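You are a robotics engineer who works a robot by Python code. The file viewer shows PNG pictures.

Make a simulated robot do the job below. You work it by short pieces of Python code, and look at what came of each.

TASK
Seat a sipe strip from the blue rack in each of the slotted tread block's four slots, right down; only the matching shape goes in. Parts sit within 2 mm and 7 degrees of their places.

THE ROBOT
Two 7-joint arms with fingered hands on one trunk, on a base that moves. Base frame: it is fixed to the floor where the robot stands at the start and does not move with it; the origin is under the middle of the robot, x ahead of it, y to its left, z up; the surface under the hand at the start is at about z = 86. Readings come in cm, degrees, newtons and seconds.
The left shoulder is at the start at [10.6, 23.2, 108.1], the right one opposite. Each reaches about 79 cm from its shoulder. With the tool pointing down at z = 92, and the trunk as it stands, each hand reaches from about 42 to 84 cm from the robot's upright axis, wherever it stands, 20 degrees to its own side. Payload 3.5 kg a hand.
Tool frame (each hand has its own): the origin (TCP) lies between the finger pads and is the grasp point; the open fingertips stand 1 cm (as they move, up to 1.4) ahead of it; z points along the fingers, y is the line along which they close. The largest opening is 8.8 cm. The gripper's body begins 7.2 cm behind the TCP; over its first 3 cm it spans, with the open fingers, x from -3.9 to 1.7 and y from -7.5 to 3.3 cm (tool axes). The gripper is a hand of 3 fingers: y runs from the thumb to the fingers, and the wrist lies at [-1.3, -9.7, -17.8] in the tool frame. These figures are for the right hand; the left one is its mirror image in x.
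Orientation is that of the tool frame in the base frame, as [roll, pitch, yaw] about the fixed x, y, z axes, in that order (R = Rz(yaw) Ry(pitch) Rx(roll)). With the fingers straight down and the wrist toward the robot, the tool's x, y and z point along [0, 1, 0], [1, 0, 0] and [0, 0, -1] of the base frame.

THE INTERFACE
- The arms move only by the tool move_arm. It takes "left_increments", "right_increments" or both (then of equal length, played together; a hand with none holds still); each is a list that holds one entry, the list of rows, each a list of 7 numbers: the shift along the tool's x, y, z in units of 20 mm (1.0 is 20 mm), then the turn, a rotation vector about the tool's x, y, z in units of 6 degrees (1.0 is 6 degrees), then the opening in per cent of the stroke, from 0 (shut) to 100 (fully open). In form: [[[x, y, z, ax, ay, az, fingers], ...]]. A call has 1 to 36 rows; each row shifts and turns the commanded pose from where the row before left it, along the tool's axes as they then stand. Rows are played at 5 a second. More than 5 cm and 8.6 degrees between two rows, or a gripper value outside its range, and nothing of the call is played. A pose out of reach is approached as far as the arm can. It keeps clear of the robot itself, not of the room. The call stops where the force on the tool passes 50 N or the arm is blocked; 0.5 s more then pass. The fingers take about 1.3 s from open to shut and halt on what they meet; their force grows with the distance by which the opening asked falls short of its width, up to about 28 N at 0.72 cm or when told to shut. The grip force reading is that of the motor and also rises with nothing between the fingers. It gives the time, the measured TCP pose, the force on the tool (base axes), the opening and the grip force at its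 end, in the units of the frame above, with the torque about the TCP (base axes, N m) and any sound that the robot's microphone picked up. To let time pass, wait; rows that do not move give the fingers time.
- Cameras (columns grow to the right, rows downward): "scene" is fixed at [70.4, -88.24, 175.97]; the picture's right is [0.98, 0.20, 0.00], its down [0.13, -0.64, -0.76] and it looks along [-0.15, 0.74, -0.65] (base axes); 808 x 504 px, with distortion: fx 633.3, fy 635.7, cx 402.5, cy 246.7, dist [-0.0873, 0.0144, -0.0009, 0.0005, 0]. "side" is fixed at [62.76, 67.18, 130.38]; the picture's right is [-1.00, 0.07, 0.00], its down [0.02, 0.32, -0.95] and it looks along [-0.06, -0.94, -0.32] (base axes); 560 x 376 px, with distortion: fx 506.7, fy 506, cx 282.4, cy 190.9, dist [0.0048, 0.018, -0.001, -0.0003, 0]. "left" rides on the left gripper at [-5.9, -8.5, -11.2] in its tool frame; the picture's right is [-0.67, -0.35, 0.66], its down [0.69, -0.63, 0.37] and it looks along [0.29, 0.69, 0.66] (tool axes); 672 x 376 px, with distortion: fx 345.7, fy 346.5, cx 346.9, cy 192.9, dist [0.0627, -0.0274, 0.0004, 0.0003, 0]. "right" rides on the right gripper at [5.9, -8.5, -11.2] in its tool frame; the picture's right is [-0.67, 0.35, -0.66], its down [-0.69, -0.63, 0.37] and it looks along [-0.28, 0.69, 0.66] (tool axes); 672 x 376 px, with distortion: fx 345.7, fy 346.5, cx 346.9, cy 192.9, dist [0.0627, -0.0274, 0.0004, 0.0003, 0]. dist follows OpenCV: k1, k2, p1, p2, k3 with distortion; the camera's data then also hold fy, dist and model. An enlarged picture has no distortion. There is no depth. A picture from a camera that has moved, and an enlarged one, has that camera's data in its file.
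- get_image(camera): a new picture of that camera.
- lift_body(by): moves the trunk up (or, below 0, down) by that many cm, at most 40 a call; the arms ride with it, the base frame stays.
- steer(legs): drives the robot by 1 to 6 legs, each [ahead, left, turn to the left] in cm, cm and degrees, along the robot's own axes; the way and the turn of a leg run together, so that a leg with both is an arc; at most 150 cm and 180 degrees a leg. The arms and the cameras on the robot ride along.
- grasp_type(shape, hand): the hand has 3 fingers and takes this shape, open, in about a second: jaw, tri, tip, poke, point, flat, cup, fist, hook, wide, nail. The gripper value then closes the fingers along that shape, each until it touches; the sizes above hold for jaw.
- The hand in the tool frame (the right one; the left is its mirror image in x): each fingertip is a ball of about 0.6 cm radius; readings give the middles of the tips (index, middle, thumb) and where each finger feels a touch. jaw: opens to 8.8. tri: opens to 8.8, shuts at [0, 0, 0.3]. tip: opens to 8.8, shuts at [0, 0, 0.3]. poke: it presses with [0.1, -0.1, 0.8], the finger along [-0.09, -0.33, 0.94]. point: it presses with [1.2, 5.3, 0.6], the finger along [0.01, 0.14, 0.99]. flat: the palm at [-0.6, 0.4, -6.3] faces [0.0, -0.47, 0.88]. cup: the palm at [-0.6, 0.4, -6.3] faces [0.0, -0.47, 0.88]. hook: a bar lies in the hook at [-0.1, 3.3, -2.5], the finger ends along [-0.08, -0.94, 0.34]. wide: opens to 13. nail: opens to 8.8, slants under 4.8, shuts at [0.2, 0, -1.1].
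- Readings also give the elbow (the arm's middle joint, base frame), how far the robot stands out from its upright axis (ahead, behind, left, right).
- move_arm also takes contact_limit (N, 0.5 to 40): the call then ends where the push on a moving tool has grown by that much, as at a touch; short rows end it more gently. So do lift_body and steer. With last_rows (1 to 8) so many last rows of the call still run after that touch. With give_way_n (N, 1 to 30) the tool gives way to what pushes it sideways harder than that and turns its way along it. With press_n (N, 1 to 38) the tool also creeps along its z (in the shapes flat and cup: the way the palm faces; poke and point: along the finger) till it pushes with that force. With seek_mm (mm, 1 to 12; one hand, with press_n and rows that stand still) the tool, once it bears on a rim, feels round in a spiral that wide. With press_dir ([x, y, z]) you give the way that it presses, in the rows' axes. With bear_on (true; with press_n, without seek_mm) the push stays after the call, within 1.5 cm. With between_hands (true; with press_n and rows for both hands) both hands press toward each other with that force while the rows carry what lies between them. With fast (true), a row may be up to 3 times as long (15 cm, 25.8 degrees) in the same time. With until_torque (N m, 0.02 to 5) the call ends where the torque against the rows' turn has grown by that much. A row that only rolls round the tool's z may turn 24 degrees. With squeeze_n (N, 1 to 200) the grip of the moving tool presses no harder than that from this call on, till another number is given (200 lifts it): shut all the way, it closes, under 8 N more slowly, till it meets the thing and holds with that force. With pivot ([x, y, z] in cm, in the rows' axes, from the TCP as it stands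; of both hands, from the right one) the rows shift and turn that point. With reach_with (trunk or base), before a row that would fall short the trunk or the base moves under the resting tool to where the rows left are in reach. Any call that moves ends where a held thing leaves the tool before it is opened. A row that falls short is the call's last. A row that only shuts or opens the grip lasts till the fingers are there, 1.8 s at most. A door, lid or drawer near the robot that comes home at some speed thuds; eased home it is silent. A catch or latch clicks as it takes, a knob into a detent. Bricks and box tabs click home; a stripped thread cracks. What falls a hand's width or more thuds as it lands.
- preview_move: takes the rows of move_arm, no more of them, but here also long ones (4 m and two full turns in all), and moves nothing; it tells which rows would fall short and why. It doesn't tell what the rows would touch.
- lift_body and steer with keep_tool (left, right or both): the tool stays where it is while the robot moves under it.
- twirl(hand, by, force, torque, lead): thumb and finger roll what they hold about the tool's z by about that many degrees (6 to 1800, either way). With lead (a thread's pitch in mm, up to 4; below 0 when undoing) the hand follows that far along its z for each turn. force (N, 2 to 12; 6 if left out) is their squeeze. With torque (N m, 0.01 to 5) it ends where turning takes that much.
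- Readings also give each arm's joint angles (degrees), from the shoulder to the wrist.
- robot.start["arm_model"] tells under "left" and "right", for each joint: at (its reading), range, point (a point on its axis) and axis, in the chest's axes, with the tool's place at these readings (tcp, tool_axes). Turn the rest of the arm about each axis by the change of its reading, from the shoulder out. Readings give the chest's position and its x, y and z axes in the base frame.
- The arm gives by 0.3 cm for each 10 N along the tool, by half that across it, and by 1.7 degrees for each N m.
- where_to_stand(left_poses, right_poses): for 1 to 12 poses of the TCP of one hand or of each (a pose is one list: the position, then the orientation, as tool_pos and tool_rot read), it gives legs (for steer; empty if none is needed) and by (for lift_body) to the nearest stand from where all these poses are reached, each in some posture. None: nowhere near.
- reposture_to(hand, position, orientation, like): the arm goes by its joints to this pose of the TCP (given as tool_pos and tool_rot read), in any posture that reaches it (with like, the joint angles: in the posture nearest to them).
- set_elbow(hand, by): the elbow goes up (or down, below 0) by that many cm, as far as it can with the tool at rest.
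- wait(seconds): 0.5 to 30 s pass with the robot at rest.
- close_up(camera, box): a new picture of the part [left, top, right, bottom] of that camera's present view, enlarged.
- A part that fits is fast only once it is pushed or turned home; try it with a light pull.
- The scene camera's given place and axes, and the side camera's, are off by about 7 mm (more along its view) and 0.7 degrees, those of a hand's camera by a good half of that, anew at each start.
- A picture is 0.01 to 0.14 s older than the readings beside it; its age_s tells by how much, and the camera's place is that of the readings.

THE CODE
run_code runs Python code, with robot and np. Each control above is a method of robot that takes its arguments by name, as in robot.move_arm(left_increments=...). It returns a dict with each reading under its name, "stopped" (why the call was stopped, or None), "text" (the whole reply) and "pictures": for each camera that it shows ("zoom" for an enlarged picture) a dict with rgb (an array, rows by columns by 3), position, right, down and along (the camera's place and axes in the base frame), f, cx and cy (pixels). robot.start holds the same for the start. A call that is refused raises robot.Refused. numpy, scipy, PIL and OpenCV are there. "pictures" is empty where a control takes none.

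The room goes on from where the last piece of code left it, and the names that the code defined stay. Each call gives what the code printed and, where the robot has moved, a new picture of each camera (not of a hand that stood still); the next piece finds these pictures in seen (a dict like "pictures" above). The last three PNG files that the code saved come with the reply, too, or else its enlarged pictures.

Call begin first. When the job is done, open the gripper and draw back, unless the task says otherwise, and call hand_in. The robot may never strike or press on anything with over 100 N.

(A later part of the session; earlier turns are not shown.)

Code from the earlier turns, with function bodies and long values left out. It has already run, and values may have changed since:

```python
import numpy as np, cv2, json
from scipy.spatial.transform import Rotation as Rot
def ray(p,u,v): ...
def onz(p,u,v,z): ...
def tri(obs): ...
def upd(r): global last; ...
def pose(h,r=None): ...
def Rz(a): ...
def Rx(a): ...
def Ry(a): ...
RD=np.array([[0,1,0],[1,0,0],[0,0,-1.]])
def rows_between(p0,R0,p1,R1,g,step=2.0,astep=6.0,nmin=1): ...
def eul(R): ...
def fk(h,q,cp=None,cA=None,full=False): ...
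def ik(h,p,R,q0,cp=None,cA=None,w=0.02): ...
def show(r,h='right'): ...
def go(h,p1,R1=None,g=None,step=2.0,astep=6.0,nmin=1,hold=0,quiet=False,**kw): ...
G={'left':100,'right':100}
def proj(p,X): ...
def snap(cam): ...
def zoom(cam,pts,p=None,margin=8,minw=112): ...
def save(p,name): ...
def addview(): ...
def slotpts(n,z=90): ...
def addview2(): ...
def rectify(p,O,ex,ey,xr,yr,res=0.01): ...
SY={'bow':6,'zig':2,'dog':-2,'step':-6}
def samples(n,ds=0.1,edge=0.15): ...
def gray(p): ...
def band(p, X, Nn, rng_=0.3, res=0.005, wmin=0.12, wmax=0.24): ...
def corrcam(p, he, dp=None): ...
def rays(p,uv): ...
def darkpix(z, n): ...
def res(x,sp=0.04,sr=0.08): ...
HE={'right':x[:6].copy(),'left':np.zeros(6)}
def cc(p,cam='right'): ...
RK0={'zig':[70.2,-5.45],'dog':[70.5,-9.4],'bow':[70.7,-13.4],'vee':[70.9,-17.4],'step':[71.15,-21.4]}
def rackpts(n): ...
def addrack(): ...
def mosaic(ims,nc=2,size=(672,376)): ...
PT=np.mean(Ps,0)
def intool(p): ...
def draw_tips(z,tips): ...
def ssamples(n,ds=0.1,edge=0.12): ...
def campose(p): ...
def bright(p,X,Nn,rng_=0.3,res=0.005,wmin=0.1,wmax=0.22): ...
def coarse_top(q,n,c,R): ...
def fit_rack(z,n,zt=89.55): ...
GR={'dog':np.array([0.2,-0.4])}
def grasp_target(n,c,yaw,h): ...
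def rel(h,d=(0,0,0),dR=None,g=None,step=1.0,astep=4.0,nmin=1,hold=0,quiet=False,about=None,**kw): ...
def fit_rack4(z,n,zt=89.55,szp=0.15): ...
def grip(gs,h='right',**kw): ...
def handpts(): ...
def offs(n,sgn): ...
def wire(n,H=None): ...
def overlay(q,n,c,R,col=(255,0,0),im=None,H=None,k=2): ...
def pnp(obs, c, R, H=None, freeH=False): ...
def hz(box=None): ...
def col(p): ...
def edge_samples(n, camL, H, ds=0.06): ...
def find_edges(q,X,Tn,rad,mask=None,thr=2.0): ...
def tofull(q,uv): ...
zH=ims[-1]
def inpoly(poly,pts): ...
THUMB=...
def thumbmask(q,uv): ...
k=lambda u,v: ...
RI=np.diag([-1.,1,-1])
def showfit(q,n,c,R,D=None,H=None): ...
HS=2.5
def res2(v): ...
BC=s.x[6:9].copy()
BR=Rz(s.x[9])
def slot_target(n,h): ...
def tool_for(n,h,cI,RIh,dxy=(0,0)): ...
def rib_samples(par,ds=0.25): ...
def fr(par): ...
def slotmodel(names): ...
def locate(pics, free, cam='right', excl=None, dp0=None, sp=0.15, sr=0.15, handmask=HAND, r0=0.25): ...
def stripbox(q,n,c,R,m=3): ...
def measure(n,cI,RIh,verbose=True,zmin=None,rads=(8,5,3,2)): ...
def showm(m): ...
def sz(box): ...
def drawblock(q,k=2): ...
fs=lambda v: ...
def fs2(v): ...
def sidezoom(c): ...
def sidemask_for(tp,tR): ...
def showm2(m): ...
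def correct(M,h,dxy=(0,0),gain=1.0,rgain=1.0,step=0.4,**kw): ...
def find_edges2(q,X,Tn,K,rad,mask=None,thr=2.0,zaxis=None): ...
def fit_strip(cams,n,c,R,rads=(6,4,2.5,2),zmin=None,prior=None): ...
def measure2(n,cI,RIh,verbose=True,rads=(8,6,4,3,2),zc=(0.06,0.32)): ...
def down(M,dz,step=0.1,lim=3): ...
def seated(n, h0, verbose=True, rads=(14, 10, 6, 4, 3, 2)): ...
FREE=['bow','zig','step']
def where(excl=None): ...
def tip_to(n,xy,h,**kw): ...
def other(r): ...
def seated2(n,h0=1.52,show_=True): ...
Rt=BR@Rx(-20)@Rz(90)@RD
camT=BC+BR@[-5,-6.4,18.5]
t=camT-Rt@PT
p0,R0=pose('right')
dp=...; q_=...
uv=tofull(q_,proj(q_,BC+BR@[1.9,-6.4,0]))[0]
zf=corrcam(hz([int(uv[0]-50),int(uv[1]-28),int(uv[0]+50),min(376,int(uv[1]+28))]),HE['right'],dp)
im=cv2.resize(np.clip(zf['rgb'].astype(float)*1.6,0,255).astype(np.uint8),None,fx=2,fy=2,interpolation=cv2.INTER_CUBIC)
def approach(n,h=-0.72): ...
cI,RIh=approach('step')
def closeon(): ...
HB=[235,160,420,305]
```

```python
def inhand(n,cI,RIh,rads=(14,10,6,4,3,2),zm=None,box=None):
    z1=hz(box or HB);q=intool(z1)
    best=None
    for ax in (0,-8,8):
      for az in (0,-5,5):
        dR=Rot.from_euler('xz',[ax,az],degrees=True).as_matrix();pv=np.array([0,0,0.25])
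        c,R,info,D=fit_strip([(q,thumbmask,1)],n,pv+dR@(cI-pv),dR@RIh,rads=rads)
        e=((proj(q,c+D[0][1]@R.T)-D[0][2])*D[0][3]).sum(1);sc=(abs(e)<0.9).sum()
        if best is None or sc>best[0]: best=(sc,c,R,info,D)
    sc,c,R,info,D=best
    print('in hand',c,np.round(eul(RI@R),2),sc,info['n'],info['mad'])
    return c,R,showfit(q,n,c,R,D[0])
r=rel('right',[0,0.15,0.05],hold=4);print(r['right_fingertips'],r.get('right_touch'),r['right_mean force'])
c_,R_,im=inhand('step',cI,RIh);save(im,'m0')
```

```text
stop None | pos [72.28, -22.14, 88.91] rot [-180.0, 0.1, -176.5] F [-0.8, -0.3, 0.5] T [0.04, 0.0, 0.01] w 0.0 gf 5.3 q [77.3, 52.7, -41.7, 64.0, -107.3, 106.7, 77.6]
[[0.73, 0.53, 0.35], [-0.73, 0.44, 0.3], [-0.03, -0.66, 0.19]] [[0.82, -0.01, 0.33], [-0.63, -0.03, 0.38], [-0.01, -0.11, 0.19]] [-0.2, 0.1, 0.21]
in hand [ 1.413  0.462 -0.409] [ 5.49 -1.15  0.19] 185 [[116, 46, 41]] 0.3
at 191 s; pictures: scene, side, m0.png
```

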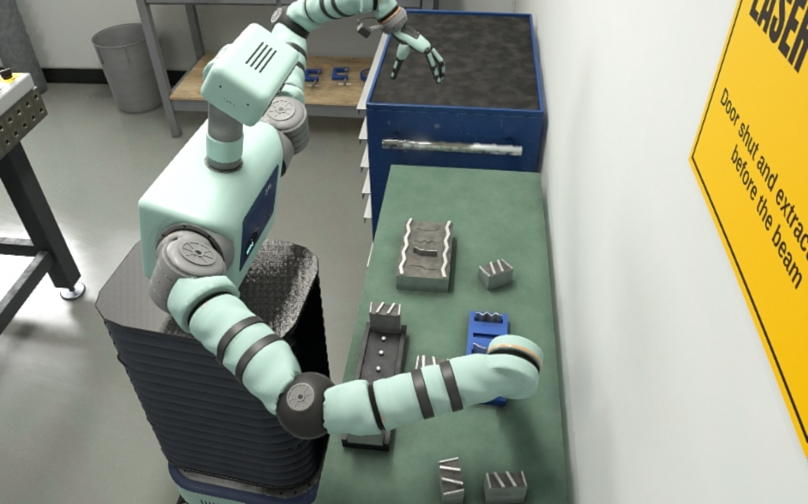

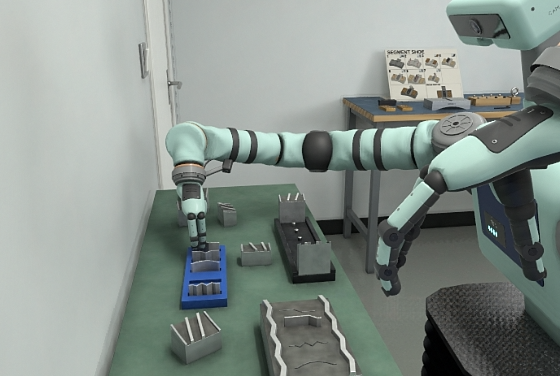

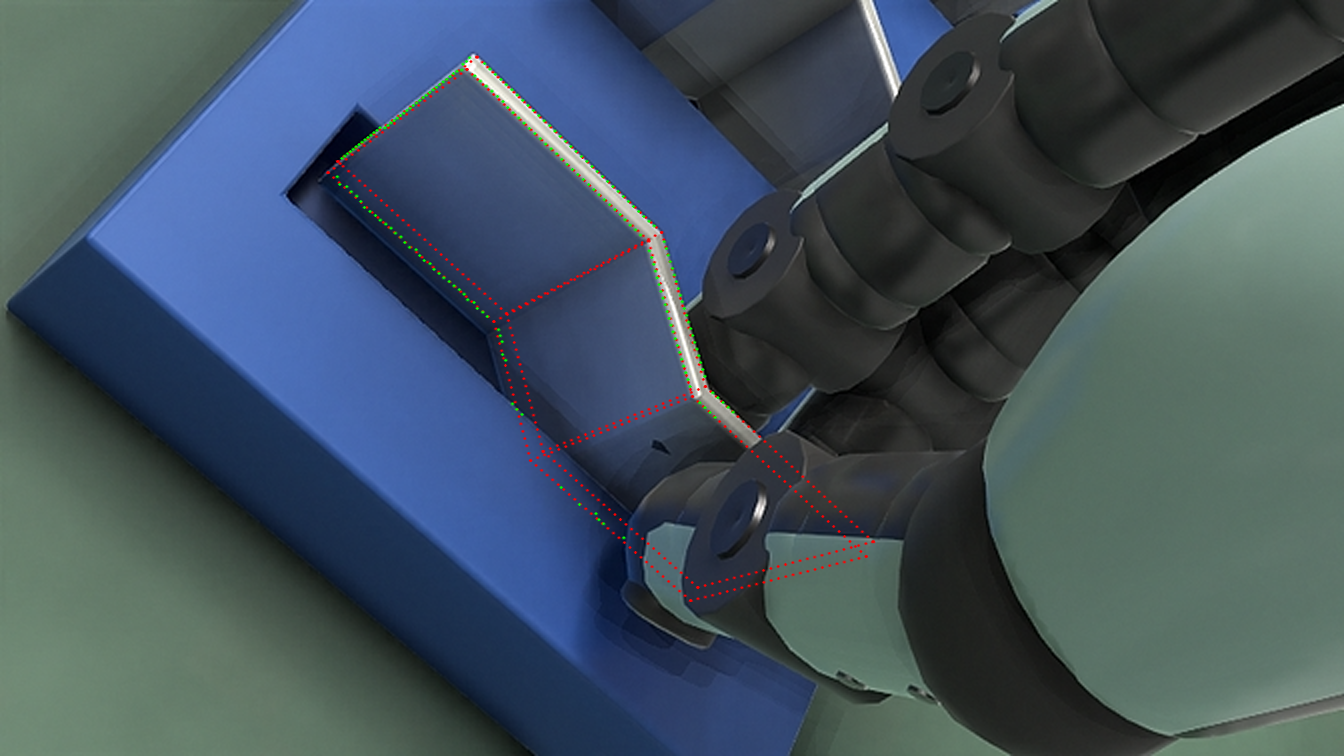

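```python
def liftout():
    ims=[]
    for dz in (0.3,0.4,0.5,0.8):
        r=rel('right',[0,0,dz],step=0.2,hold=2,quiet=True)
        print(r['stopped'],r['right_tool_pos'],r.get('right_mean force'),r['right_grasp_force'],r['right_grip_width'],r.get('right_touch'),r['right_fingertips'])
        ims.append(hz())
        if r['stopped']: break
    save(mosaic(ims),'m1');return r
r=liftout()
if not r['stopped']:
    r=upd(robot.wait(seconds=1));cI,RIh,im=inhand('step',cI,RIh);save(im,'m0')
```

```text
None [72.2, -22.11, 89.16] [0.02, 0.84, -0.19] 5.3 0.0 [[0.69, -0.01, 0.4], [-0.76, 0.03, 0.39], [0.01, -0.06, 0.25]] [[0.73, 0.53, 0.35], [-0.73, 0.44, 0.3], [-0.03, -0.66, 0.19]]
None [72.3, -21.97, 89.67] [-0.15, 0.16, -0.13] 4.8 0.0 [[0.79, 0.05, 0.45], [-0.69, 0.01, 0.3], [0.02, -0.07, 0.17]] [[0.73, 0.53, 0.35], [-0.73, 0.44, 0.3], [-0.03, -0.66, 0.19]]
None [72.29, -22.03, 90.13] [-0.27, -0.08, 0.08] 5.0 0.0 [[0.87, -0.01, 0.32], [-0.71, -0.04, 0.34], [-0.02, -0.08, 0.3]] [[0.73, 0.53, 0.35], [-0.73, 0.44, 0.3], [-0.03, -0.66, 0.19]]
None [72.31, -22.03, 90.92] [-0.28, 0.22, -0.12] 4.8 0.0 [[0.81, 0.03, 0.29], [-0.73, -0.04, 0.3], [0.04, -0.03, 0.36]] [[0.73, 0.53, 0.35], [-0.73, 0.44, 0.3], [-0.03, -0.66, 0.19]]
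in hand [ 1.51   0.407 -0.44 ] [-4.46 -5.31 -1.26] 215 [[120, 79, 43]] 0.34
at 196 s; pictures: scene, right, side, m1.png, m0.png
```

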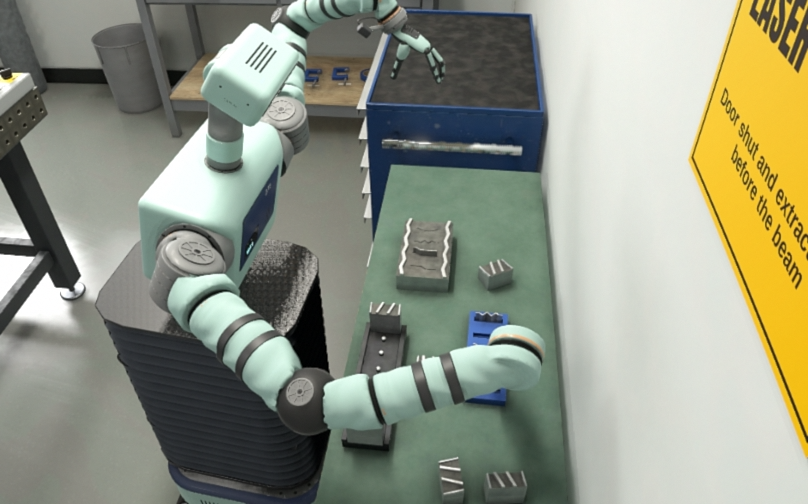

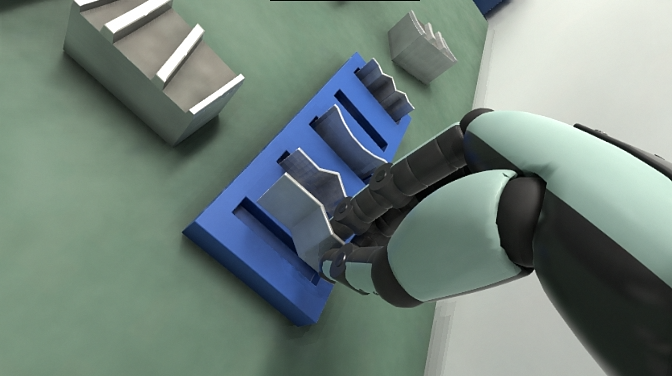

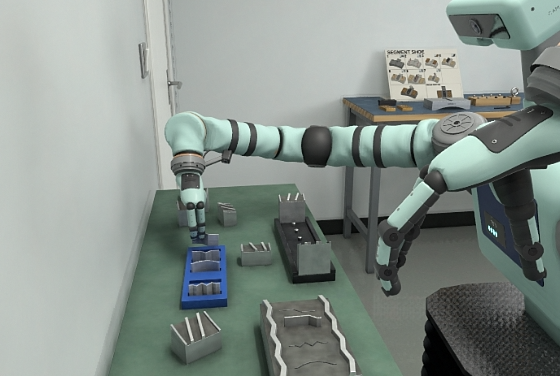

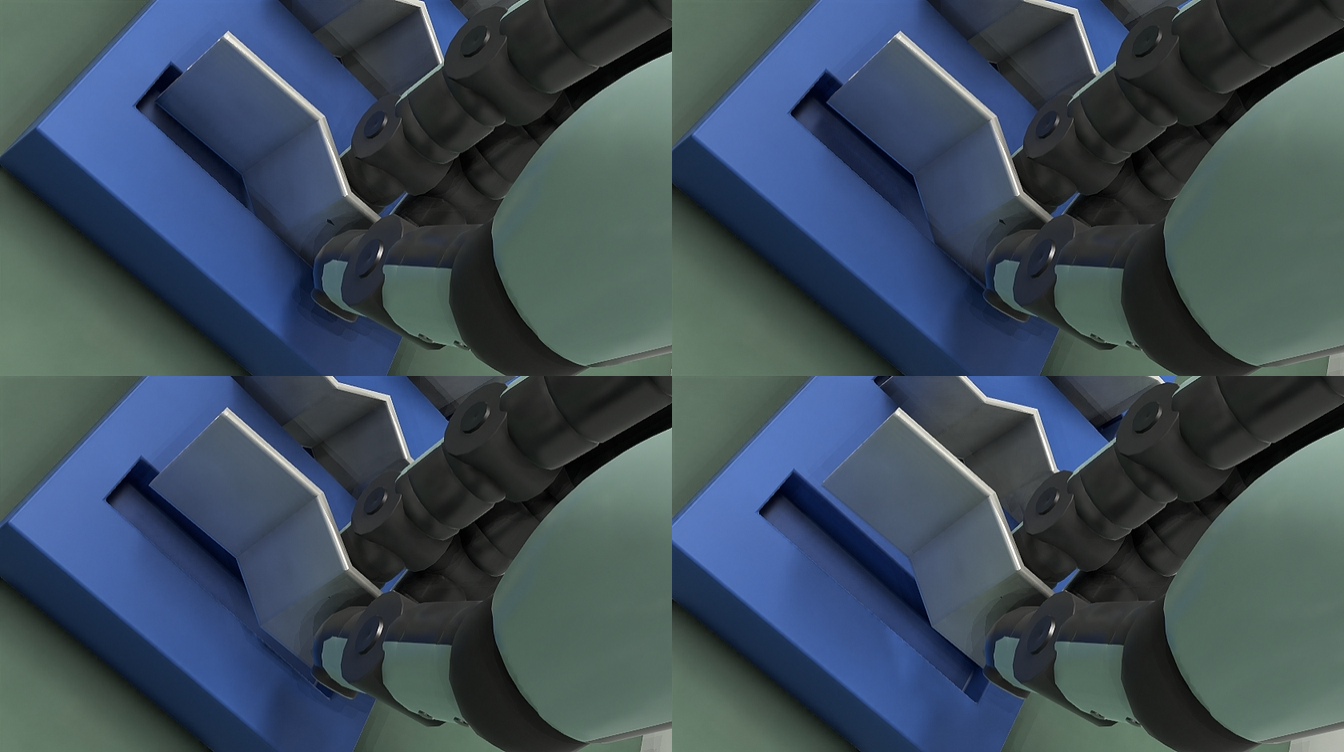

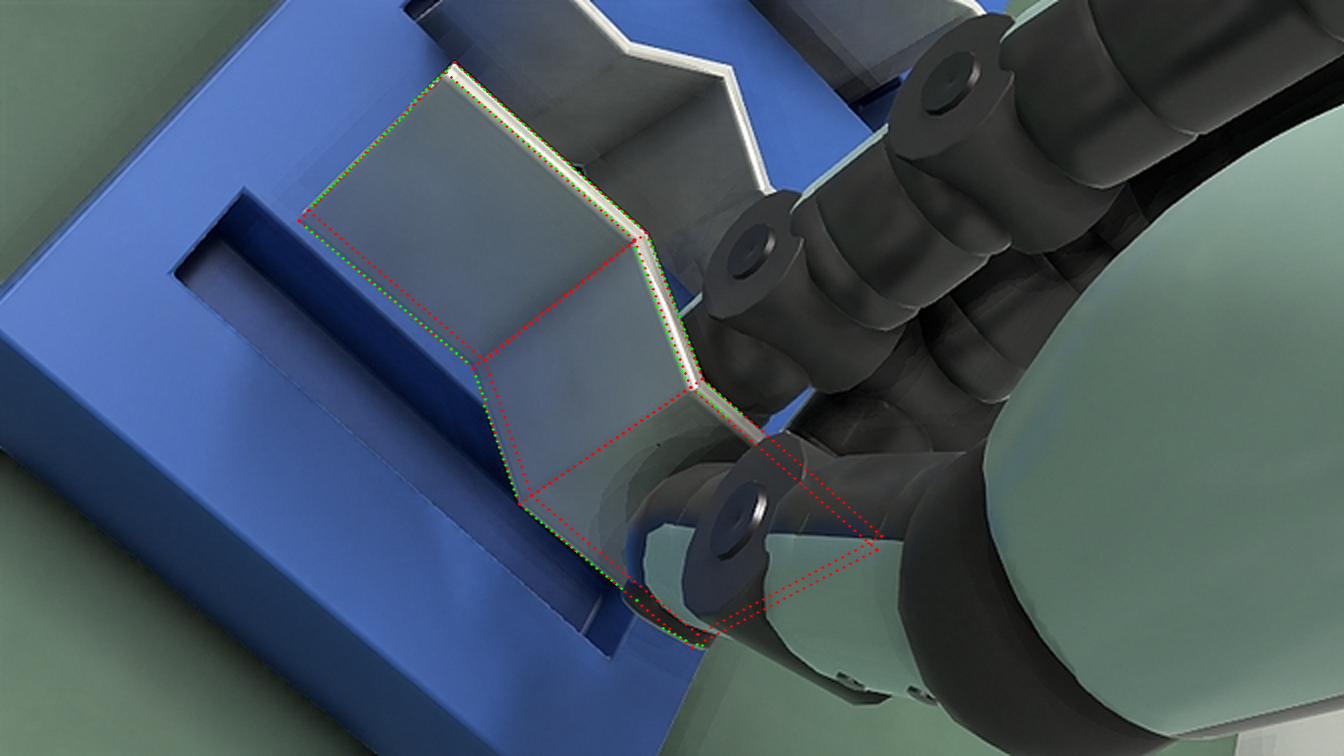

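```python
THUMB=np.vstack([THUMB,THUMB+[-2.5,4]]);_t=THUMB.copy()
THUMB=tofull(zH,np.array([(500,540),(515,420),(600,372),(690,350),(735,370),(900,380),(1344,300),(1344,790),(830,735),(750,690),(680,640),(600,635),(530,600)])/2)
def autobox(n,cI,RIh,m=9):
    q=intool({'f':345.7,'cx':346.9,'cy':192.9,'position':None});uv=proj(q,[cI+RIh@a for e in wire(n) for a in e]);lo=uv.min(0)-m;hi=uv.max(0)+m
    return [int(lo[0]),int(lo[1]),int(hi[0]),int(min(376,hi[1]))]
def measure2(n,cI,RIh,verbose=True,rads=(8,6,4,3,2),zc=(0.06,0.32)):
    z1=hz(autobox(n,cI,RIh));z2=hz([120,110,400,376]);z3=hz(Z3BOX)
    q=intool(z1)
    dp,li=locate([z1,z2,z3],FREE,excl=stripbox(q,n,cI,RIh,5))
    qw=corrcam(z1,HE['right'],dp)
    Cw=np.c_[qw['right'],qw['down'],qw['along']];Ct=np.c_[q['right'],q['down'],q['along']]
    tR=Cw@Ct.T;tp=qw['position']-tR@q['position']
    cw=tp+tR@cI;Rw=tR@RIh
    qs=sidezoom(cw)
    cw,Rw,info,D=fit_strip([(qw,thumbmask,1),(qs,sidemask_for(tp,tR),1.3)],n,cw,Rw,rads=rads,zmin=BC[2]+np.array(zc))
    cI=tR.T@(cw-tp);RIh=tR.T@Rw
    bot=BR.T@(cw+Rw@[0,0,-HS]-BC)-[0,SY[n],0];ang=np.degrees(Rot.from_matrix(BR.T@Rw).as_rotvec())
    if verbose: print('in hand',cI,np.round(eul(RI@RIh),2),info['n'],info['mad'],'| loc',dp,li,'\n   bottom rel slot',bot,'ang',ang,'tp',tp)
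    return dict(cI=cI,RI=RIh,tp=tp,tR=tR,cw=cw,Rw=Rw,bot=bot,ang=ang,qw=qw,q=q,qs=qs,D=D,z1=z1,z2=z2,dp=dp,n=n)
Z3BOX=[240,110,400,210]
def carry(n,cI,RIh):
    t,Rt=tool_for(n,1.3,cI,RIh);print(t,eul(Rt))
    r=rel('right',[0,0,5],step=1.0)
    if not r['stopped']: r=go('right',t+[0,0,2.7],Rt,step=1.2,astep=3)
    if not r['stopped']: r=go('right',t,Rt,step=0.5,hold=3,contact_limit=4)
    print(r.get('right_touch'));return r
r=carry('step',cI,RIh)
M=measure2('step',cI,RIh,rads=(12,9,6,4,3,2));showm2(M)
```

```text
[57.339  3.829 93.173] [175.40607635014078, -5.19478799002537, -173.4515216402697]
stop None | pos [72.34, -22.06, 95.82] rot [-180.0, 0.1, -176.5] F [0.6, -0.3, -0.8] T [0.01, -0.03, -0.03] w 0.0 gf 4.9 q [85.4, 55.0, -43.3, 62.7, -106.8, 113.4, 77.8]
stop None | pos [57.18, 3.86, 95.89] rot [175.8, -5.4, -173.7] F [-0.1, 0.2, 0.1] T [0.02, 0.02, -0.06] w 0.0 gf 5.0 q [81.5, 32.4, -39.1, 97.2, -115.0, 98.5, 130.7]
stop None | pos [57.56, 3.87, 93.07] rot [175.1, -5.6, -173.6] F [-0.1, 0.3, -0.2] T [-0.03, 0.0, -0.02] w 0.0 gf 5.2 q [78.3, 32.0, -40.1, 97.1, -115.7, 96.1, 129.4]
[[0.73, 0.02, 0.27], [-0.74, 0.05, 0.35], [-0.03, -0.14, 0.27]]
in hand [ 1.489  0.382 -0.461] [-5.61 -4.96 -0.48] [[114, 69, 41], [69, 53, 41]] 0.29 | loc [ 0.061 -0.027  0.136 -0.127 -0.059 -0.13 ] {'n': [(0, 66), (1, 7), (0, 127), (1, 43), (0, 79), (1, 17)], 'mad': 0.0069} 
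   bottom rel slot [0.185 0.053 1.347] ang [-1.04   0.629  0.554] tp [57.511  3.963 93.194]
at 205 s; pictures: scene, right, side, m0.png, m1.png
```

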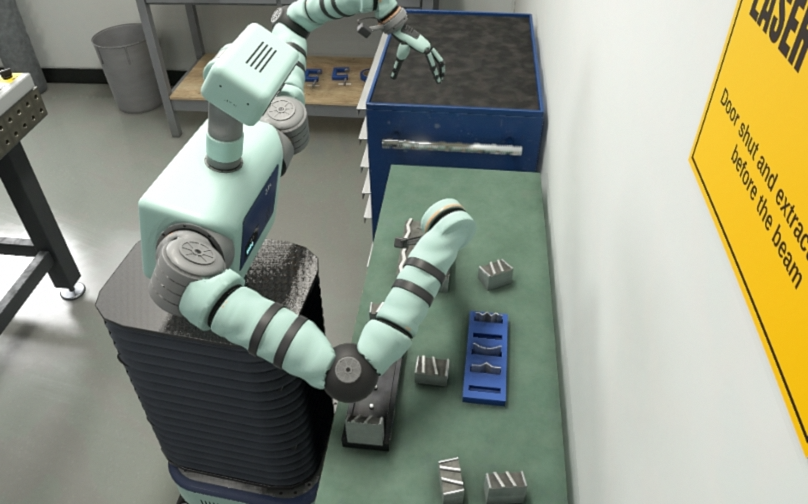

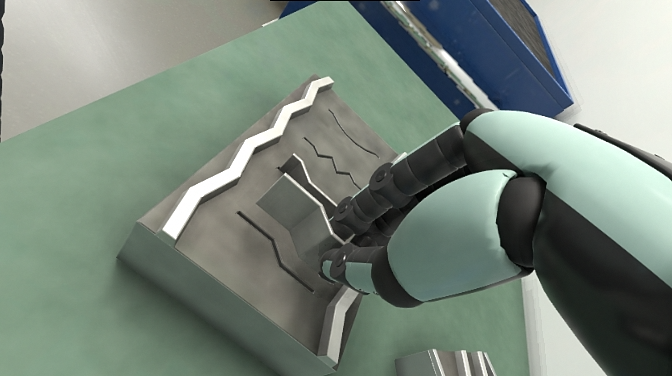

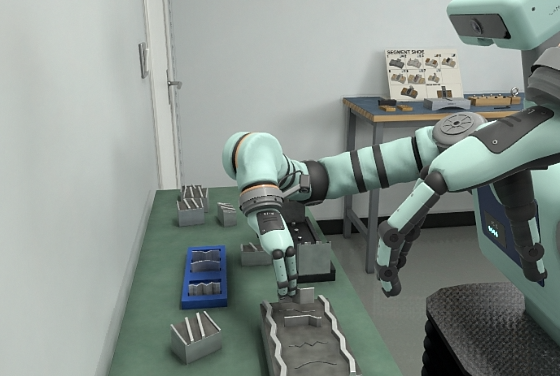

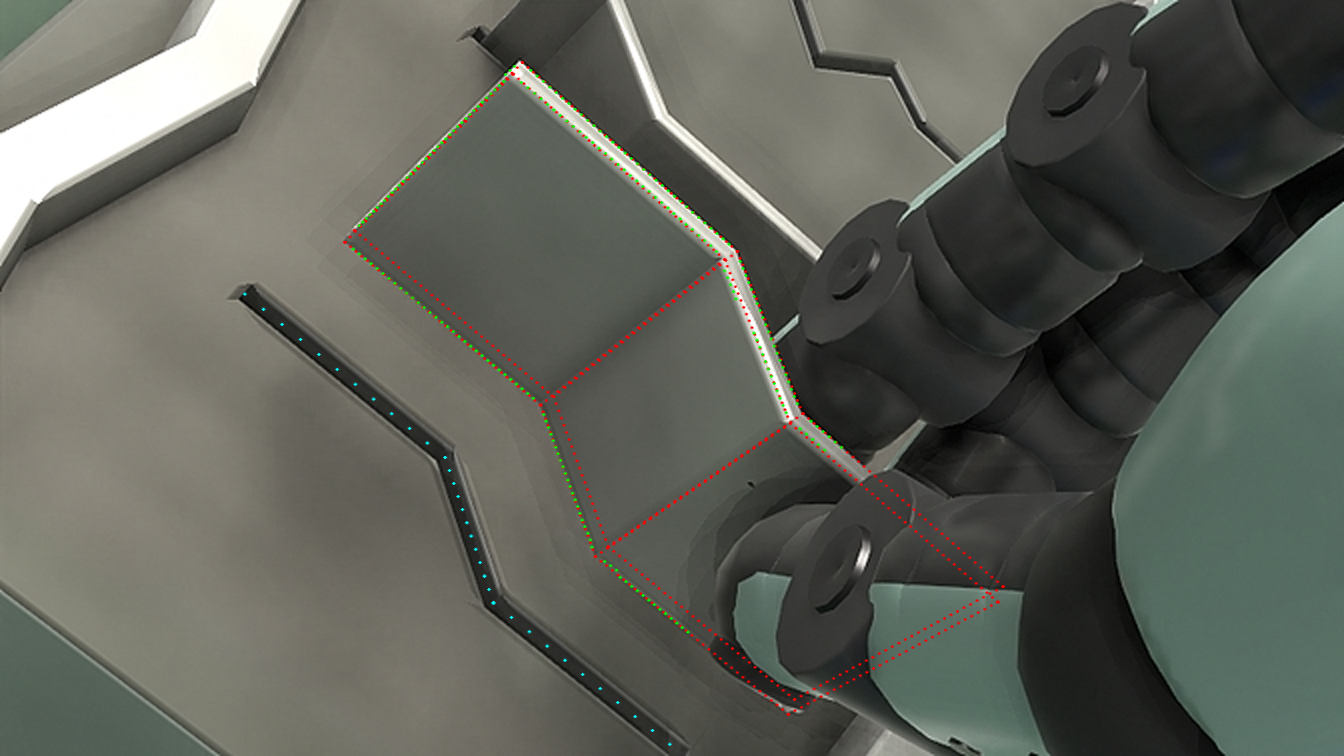

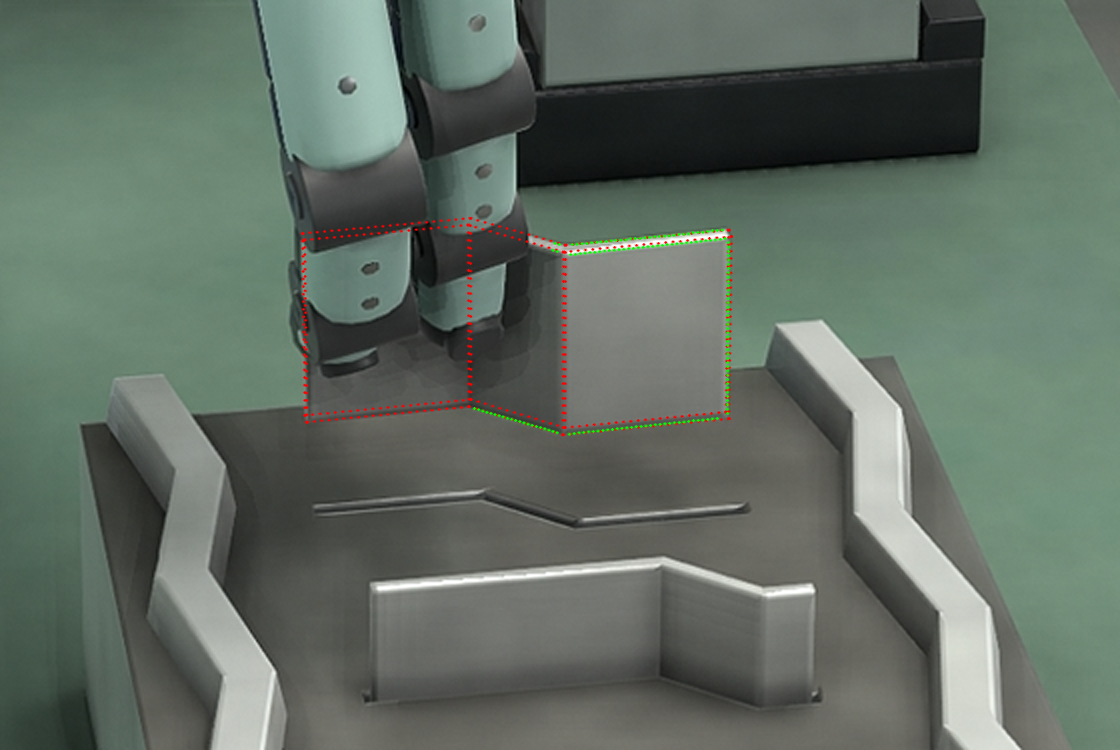

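```python
r=correct(M,0.5,contact_limit=3)
M=measure2('step',M['cI'],M['RI'])
r=correct(M,0.25,contact_limit=3)
M=measure2('step',M['cI'],M['RI'],rads=(6,4,3,2));showm2(M)
```

```text
-> None meanF [0.24, 0.12, -0.25] T [-0.01, 0.01, 0.0] w 0.0 4.9
in hand [ 1.504  0.363 -0.483] [-5.51 -5.45 -0.79] [[118, 69, 41], [69, 33, 41]] 0.54 | loc [-0.082  0.02   0.072 -0.079 -0.065 -0.147] {'n': [(0, 44), (1, 5), (0, 101), (1, 38), (0, 77), (1, 13)], 'mad': 0.0074} 
   bottom rel slot [0.022 0.016 0.519] ang [ 0.104 -0.706 -0.379] tp [57.317  3.877 92.362]
-> None meanF [-0.2, -0.12, -0.2] T [0.02, -0.02, 0.04] w 0.0 5.0
in hand [ 1.475  0.436 -0.398] [-6.12 -4.69 -0.34] [[118, 69, 41], [69, 0, 40]] 0.25 | loc [-0.043 -0.062  0.204 -0.136  0.112 -0.197] {'n': [(0, 11), (1, 4), (0, 73), (1, 36), (0, 74), (1, 17)], 'mad': 0.0085} 
   bottom rel slot [ 0.015 -0.064  0.2  ] ang [-0.576  0.749  0.725] tp [57.357  3.762 92.104]
at 208 s; pictures: scene, right, side, m0.png, m1.png
```

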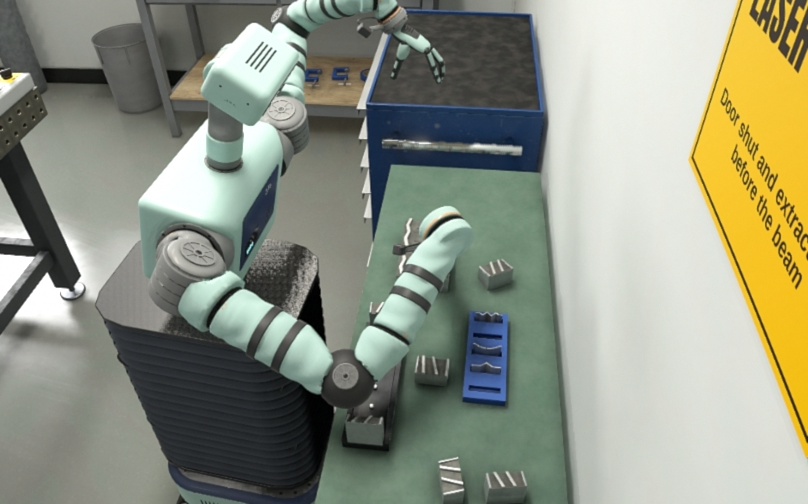

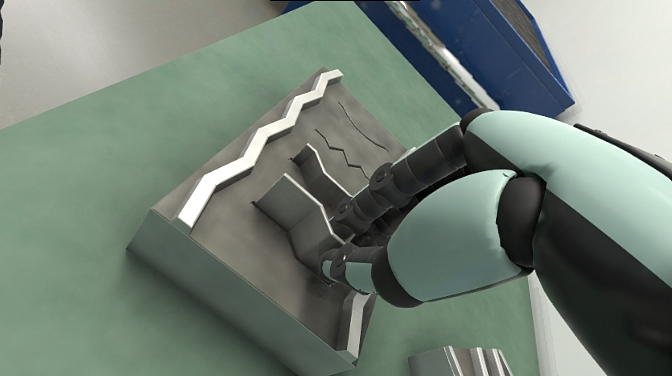

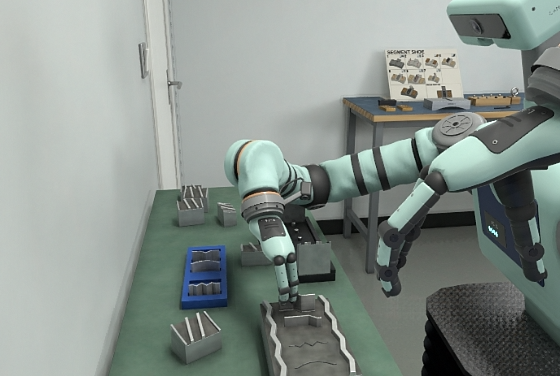

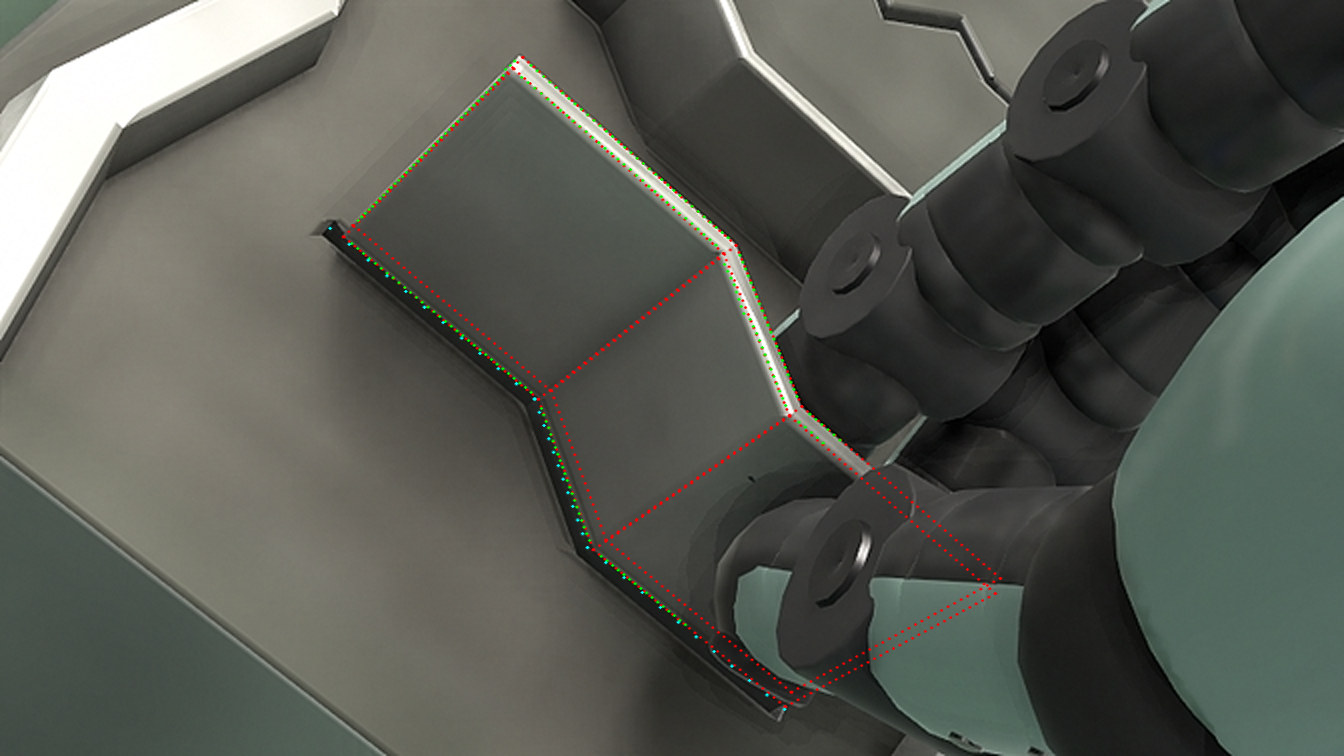

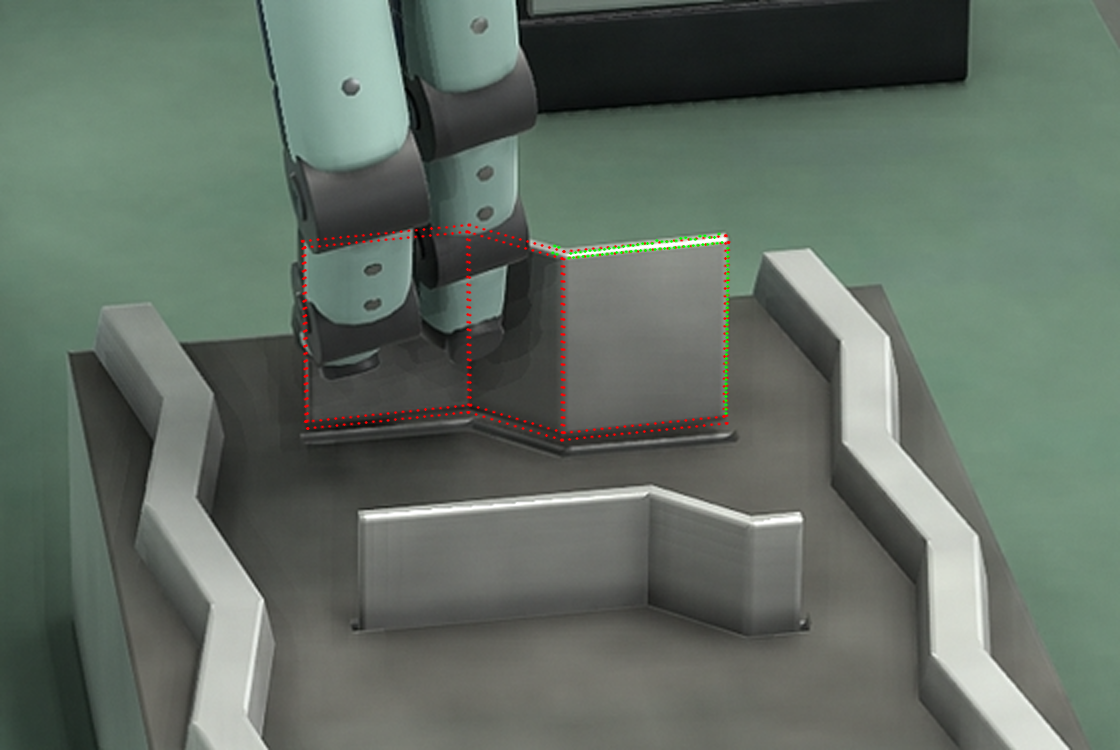

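```python
r=correct(M,0.24,rgain=0.6,contact_limit=3)
M=measure2('step',M['cI'],M['RI'],rads=(6,4,3,2),zc=(0.06,0.15));showm2(M)
```

```text
-> None meanF [-0.17, 0.08, -0.18] T [-0.03, 0.02, 0.01] w 0.0 4.8
in hand [ 1.449  0.39  -0.421] [-5.16 -3.9  -0.03] [[116, 69, 41], [65, 76, 40]] 0.56 | loc [-0.069  0.002  0.118 -0.085 -0.119 -0.316] {'n': [(0, 27), (1, 4), (0, 86), (1, 37), (0, 76), (1, 14)], 'mad': 0.0083} 
   bottom rel slot [-0.015  0.139  0.214] ang [0.647 1.127 0.621] tp [57.3    3.945 92.109]
at 209 s; pictures: scene, side, m0.png, m1.png
```

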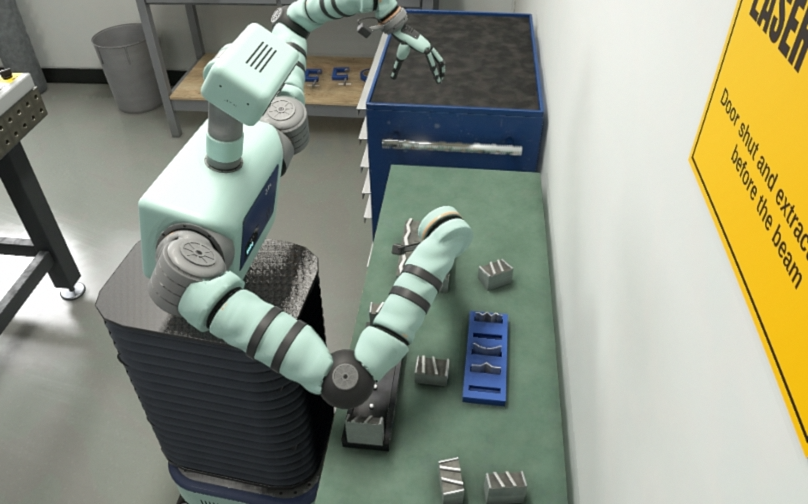

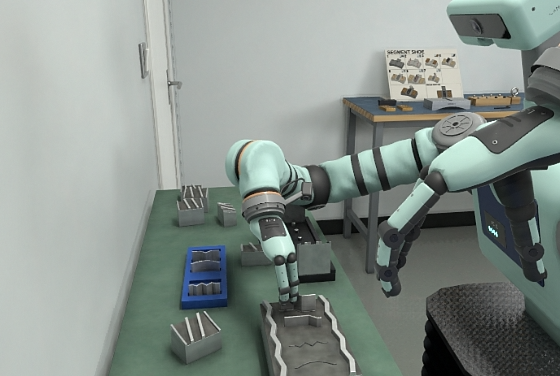

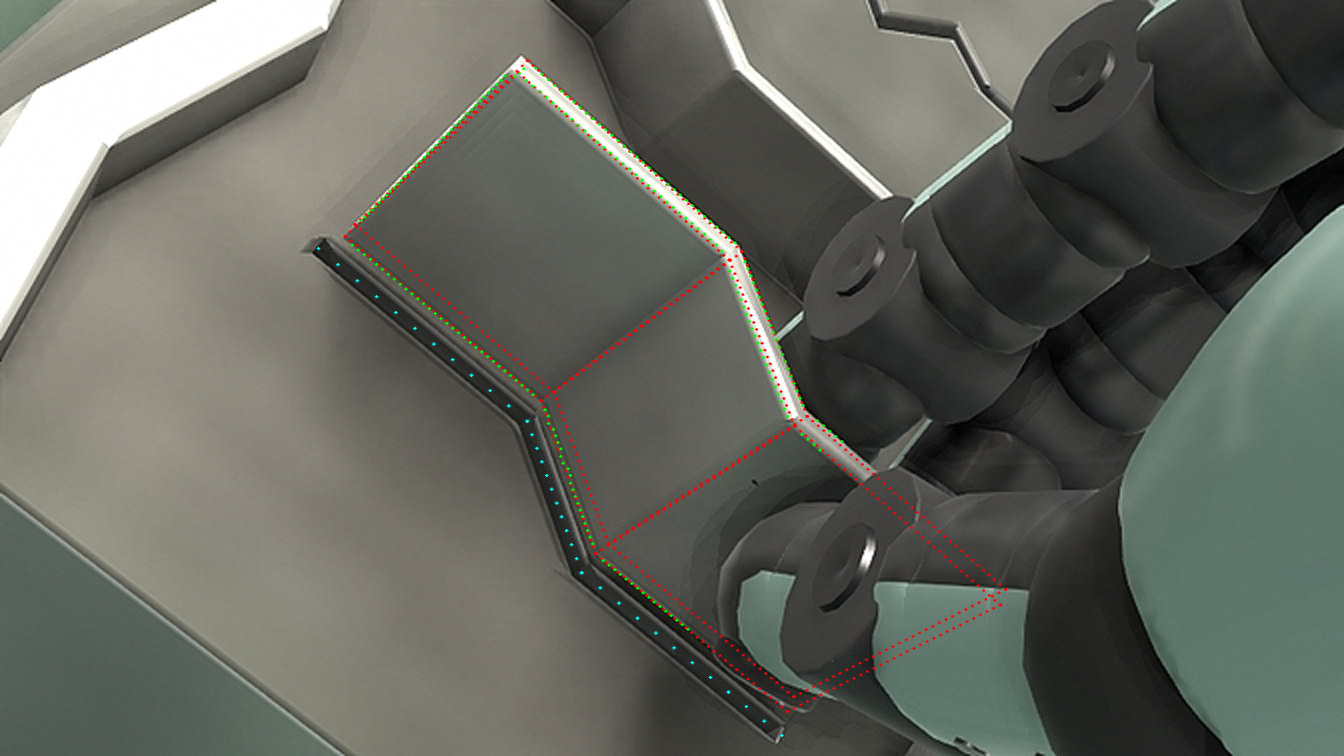

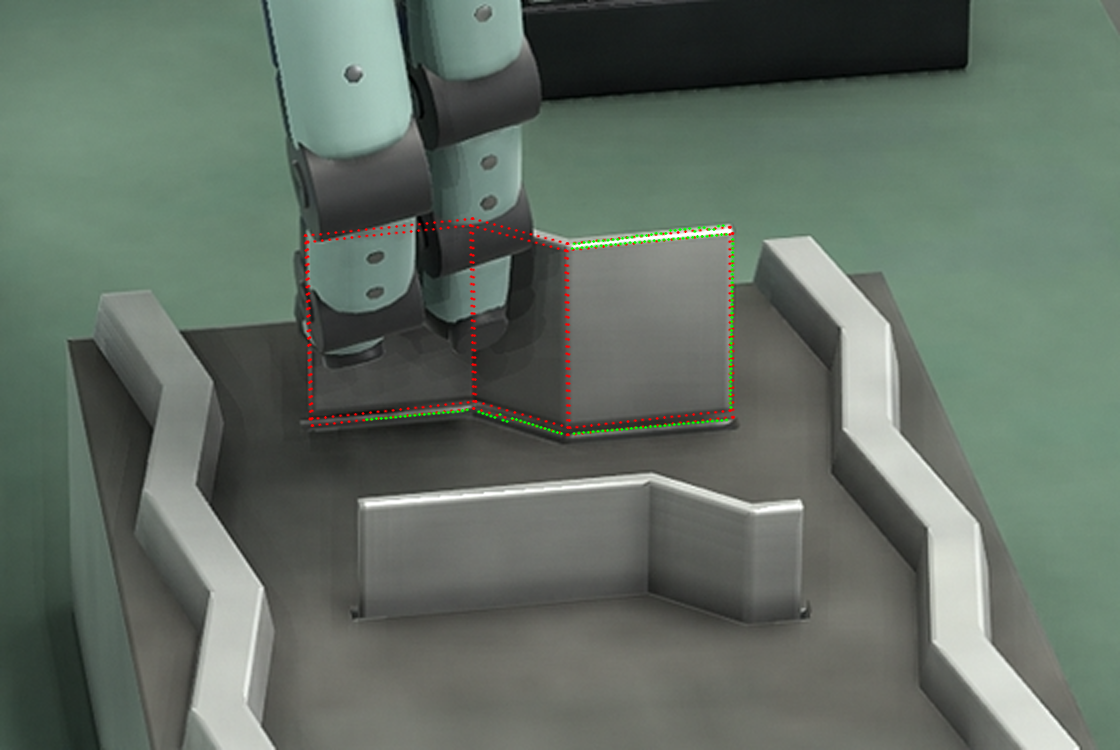

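```python
def settle(M,h=0.25,tol=(0.05,0.03,0.6),nmax=6):
    n=M['n']
    for i in range(nmax):
        M=measure2(n,M['cI'],M['RI'],rads=(6,4,3,2),zc=(0.06,0.4),verbose=False)
        print('  bot',M['bot'],'ang',M['ang'],'cI',M['cI'],'tp',M['tp'])
        if abs(M['bot'][0])<tol[0] and abs(M['bot'][1])<tol[1] and abs(M['ang'][2])<tol[2] and abs(M['ang'][:2]).max()<1.6: return M,True
        if i==nmax-1: break
        big=abs(M['ang']).max()>1.5 or abs(M['ang'][2])>tol[2]
        correct(M,h,gain=0.7,rgain=0.6 if big else 0,contact_limit=3)
    return M,False
M,ok=settle(M);print(ok);showm2(M)
```

```text
bot [-0.007  0.104  0.252] ang [0.174 0.155 0.12 ] cI [ 1.488  0.384 -0.455] tp [57.303  3.941 92.11 ]
-> None meanF [-0.03, -0.16, -0.18] T [0.0, -0.02, -0.01] w 0.0 5.1
  bot [ 0.023 -0.108  0.286] ang [-1.718  0.437  0.065] cI [ 1.48   0.436 -0.402] tp [57.356  3.761 92.188]
-> None meanF [-0.37, -0.14, -0.19] T [-0.04, 0.0, 0.02] w 0.0 4.9
  bot [-0.013 -0.024  0.247] ang [-0.854  0.555 -0.169] cI [ 1.468  0.433 -0.393] tp [57.313  3.814 92.161]
True
at 211 s; pictures: scene, side, m0.png, m1.png
```

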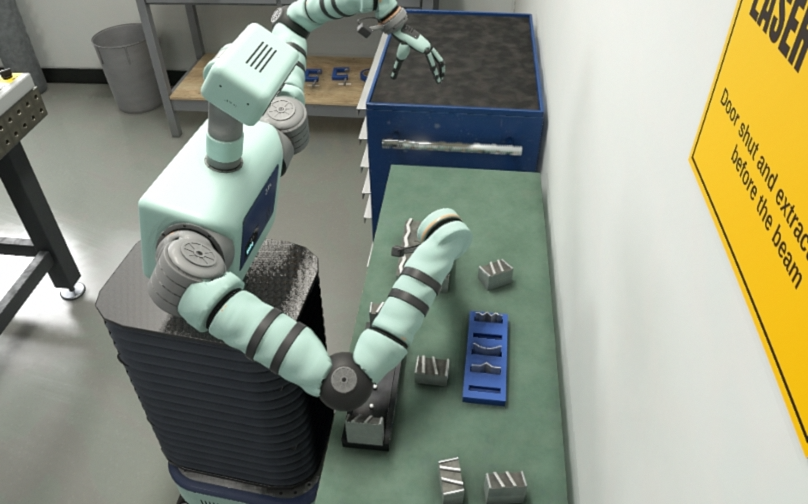

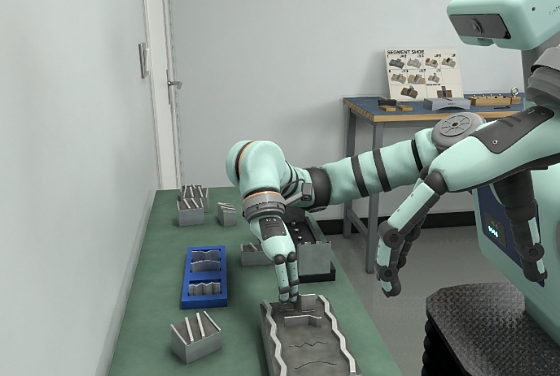

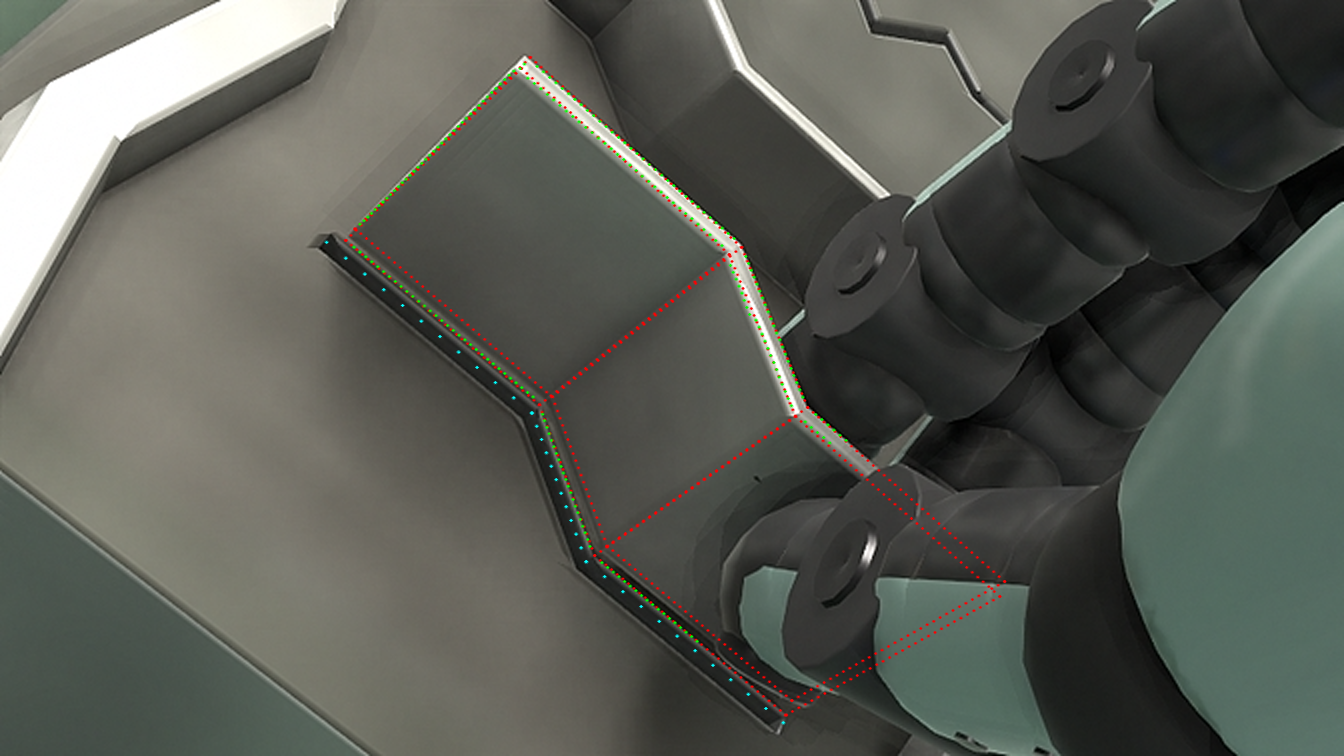

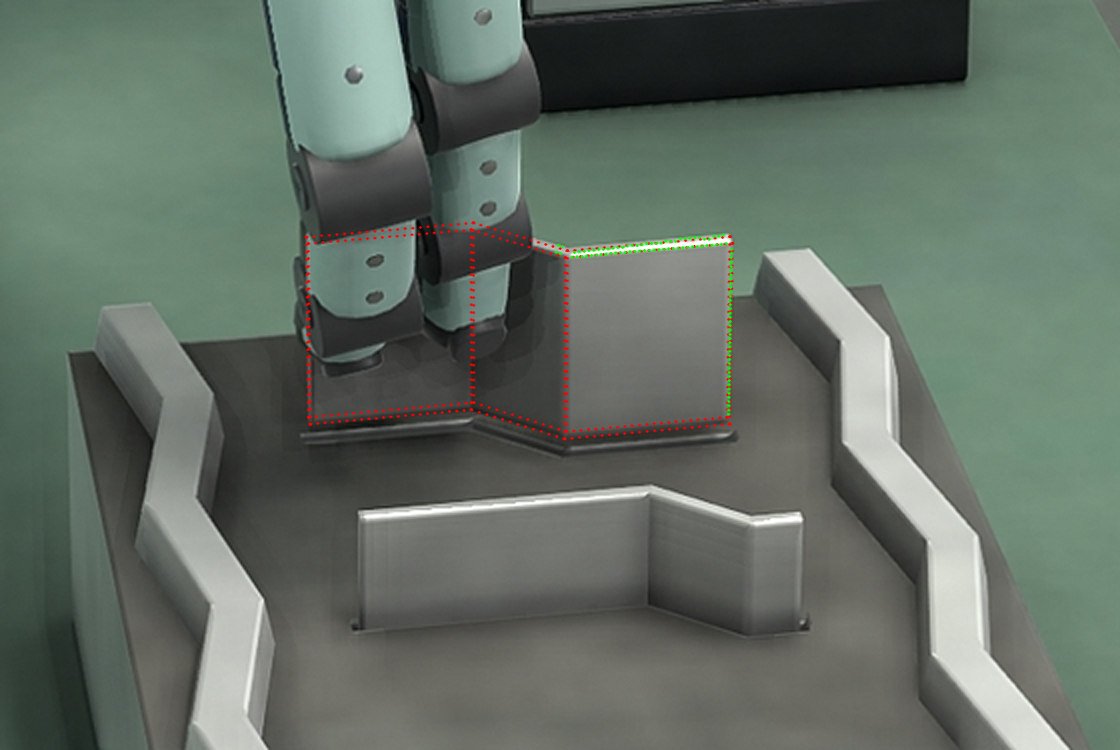

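```python
r=correct(M,-0.15,gain=0.5,rgain=0,step=0.08,contact_limit=2.5)
M=measure2('step',M['cI'],M['RI'],rads=(6,4,3,2),zc=(0.12,0.32));showm2(M)
```

```text
-> None meanF [-0.11, -0.14, 0.12] T [0.01, 0.01, -0.01] w 0.0 4.6
in hand [ 1.475  0.453 -0.385] [-7.37 -4.78 -0.39] [[119, 0, 37], [69, 0, 34]] 0.27 | loc [-0.023 -0.076  0.186 -0.093 -0.071 -0.155] {'n': [(0, 6), (1, 4), (0, 70), (1, 35), (0, 74), (1, 18)], 'mad': 0.0081} 
   bottom rel slot [-0.005 -0.003 -0.155] ang [-0.562  0.147  0.276] tp [57.312  3.803 91.764]
at 212 s; pictures: scene, right, side, m0.png, m1.png
```

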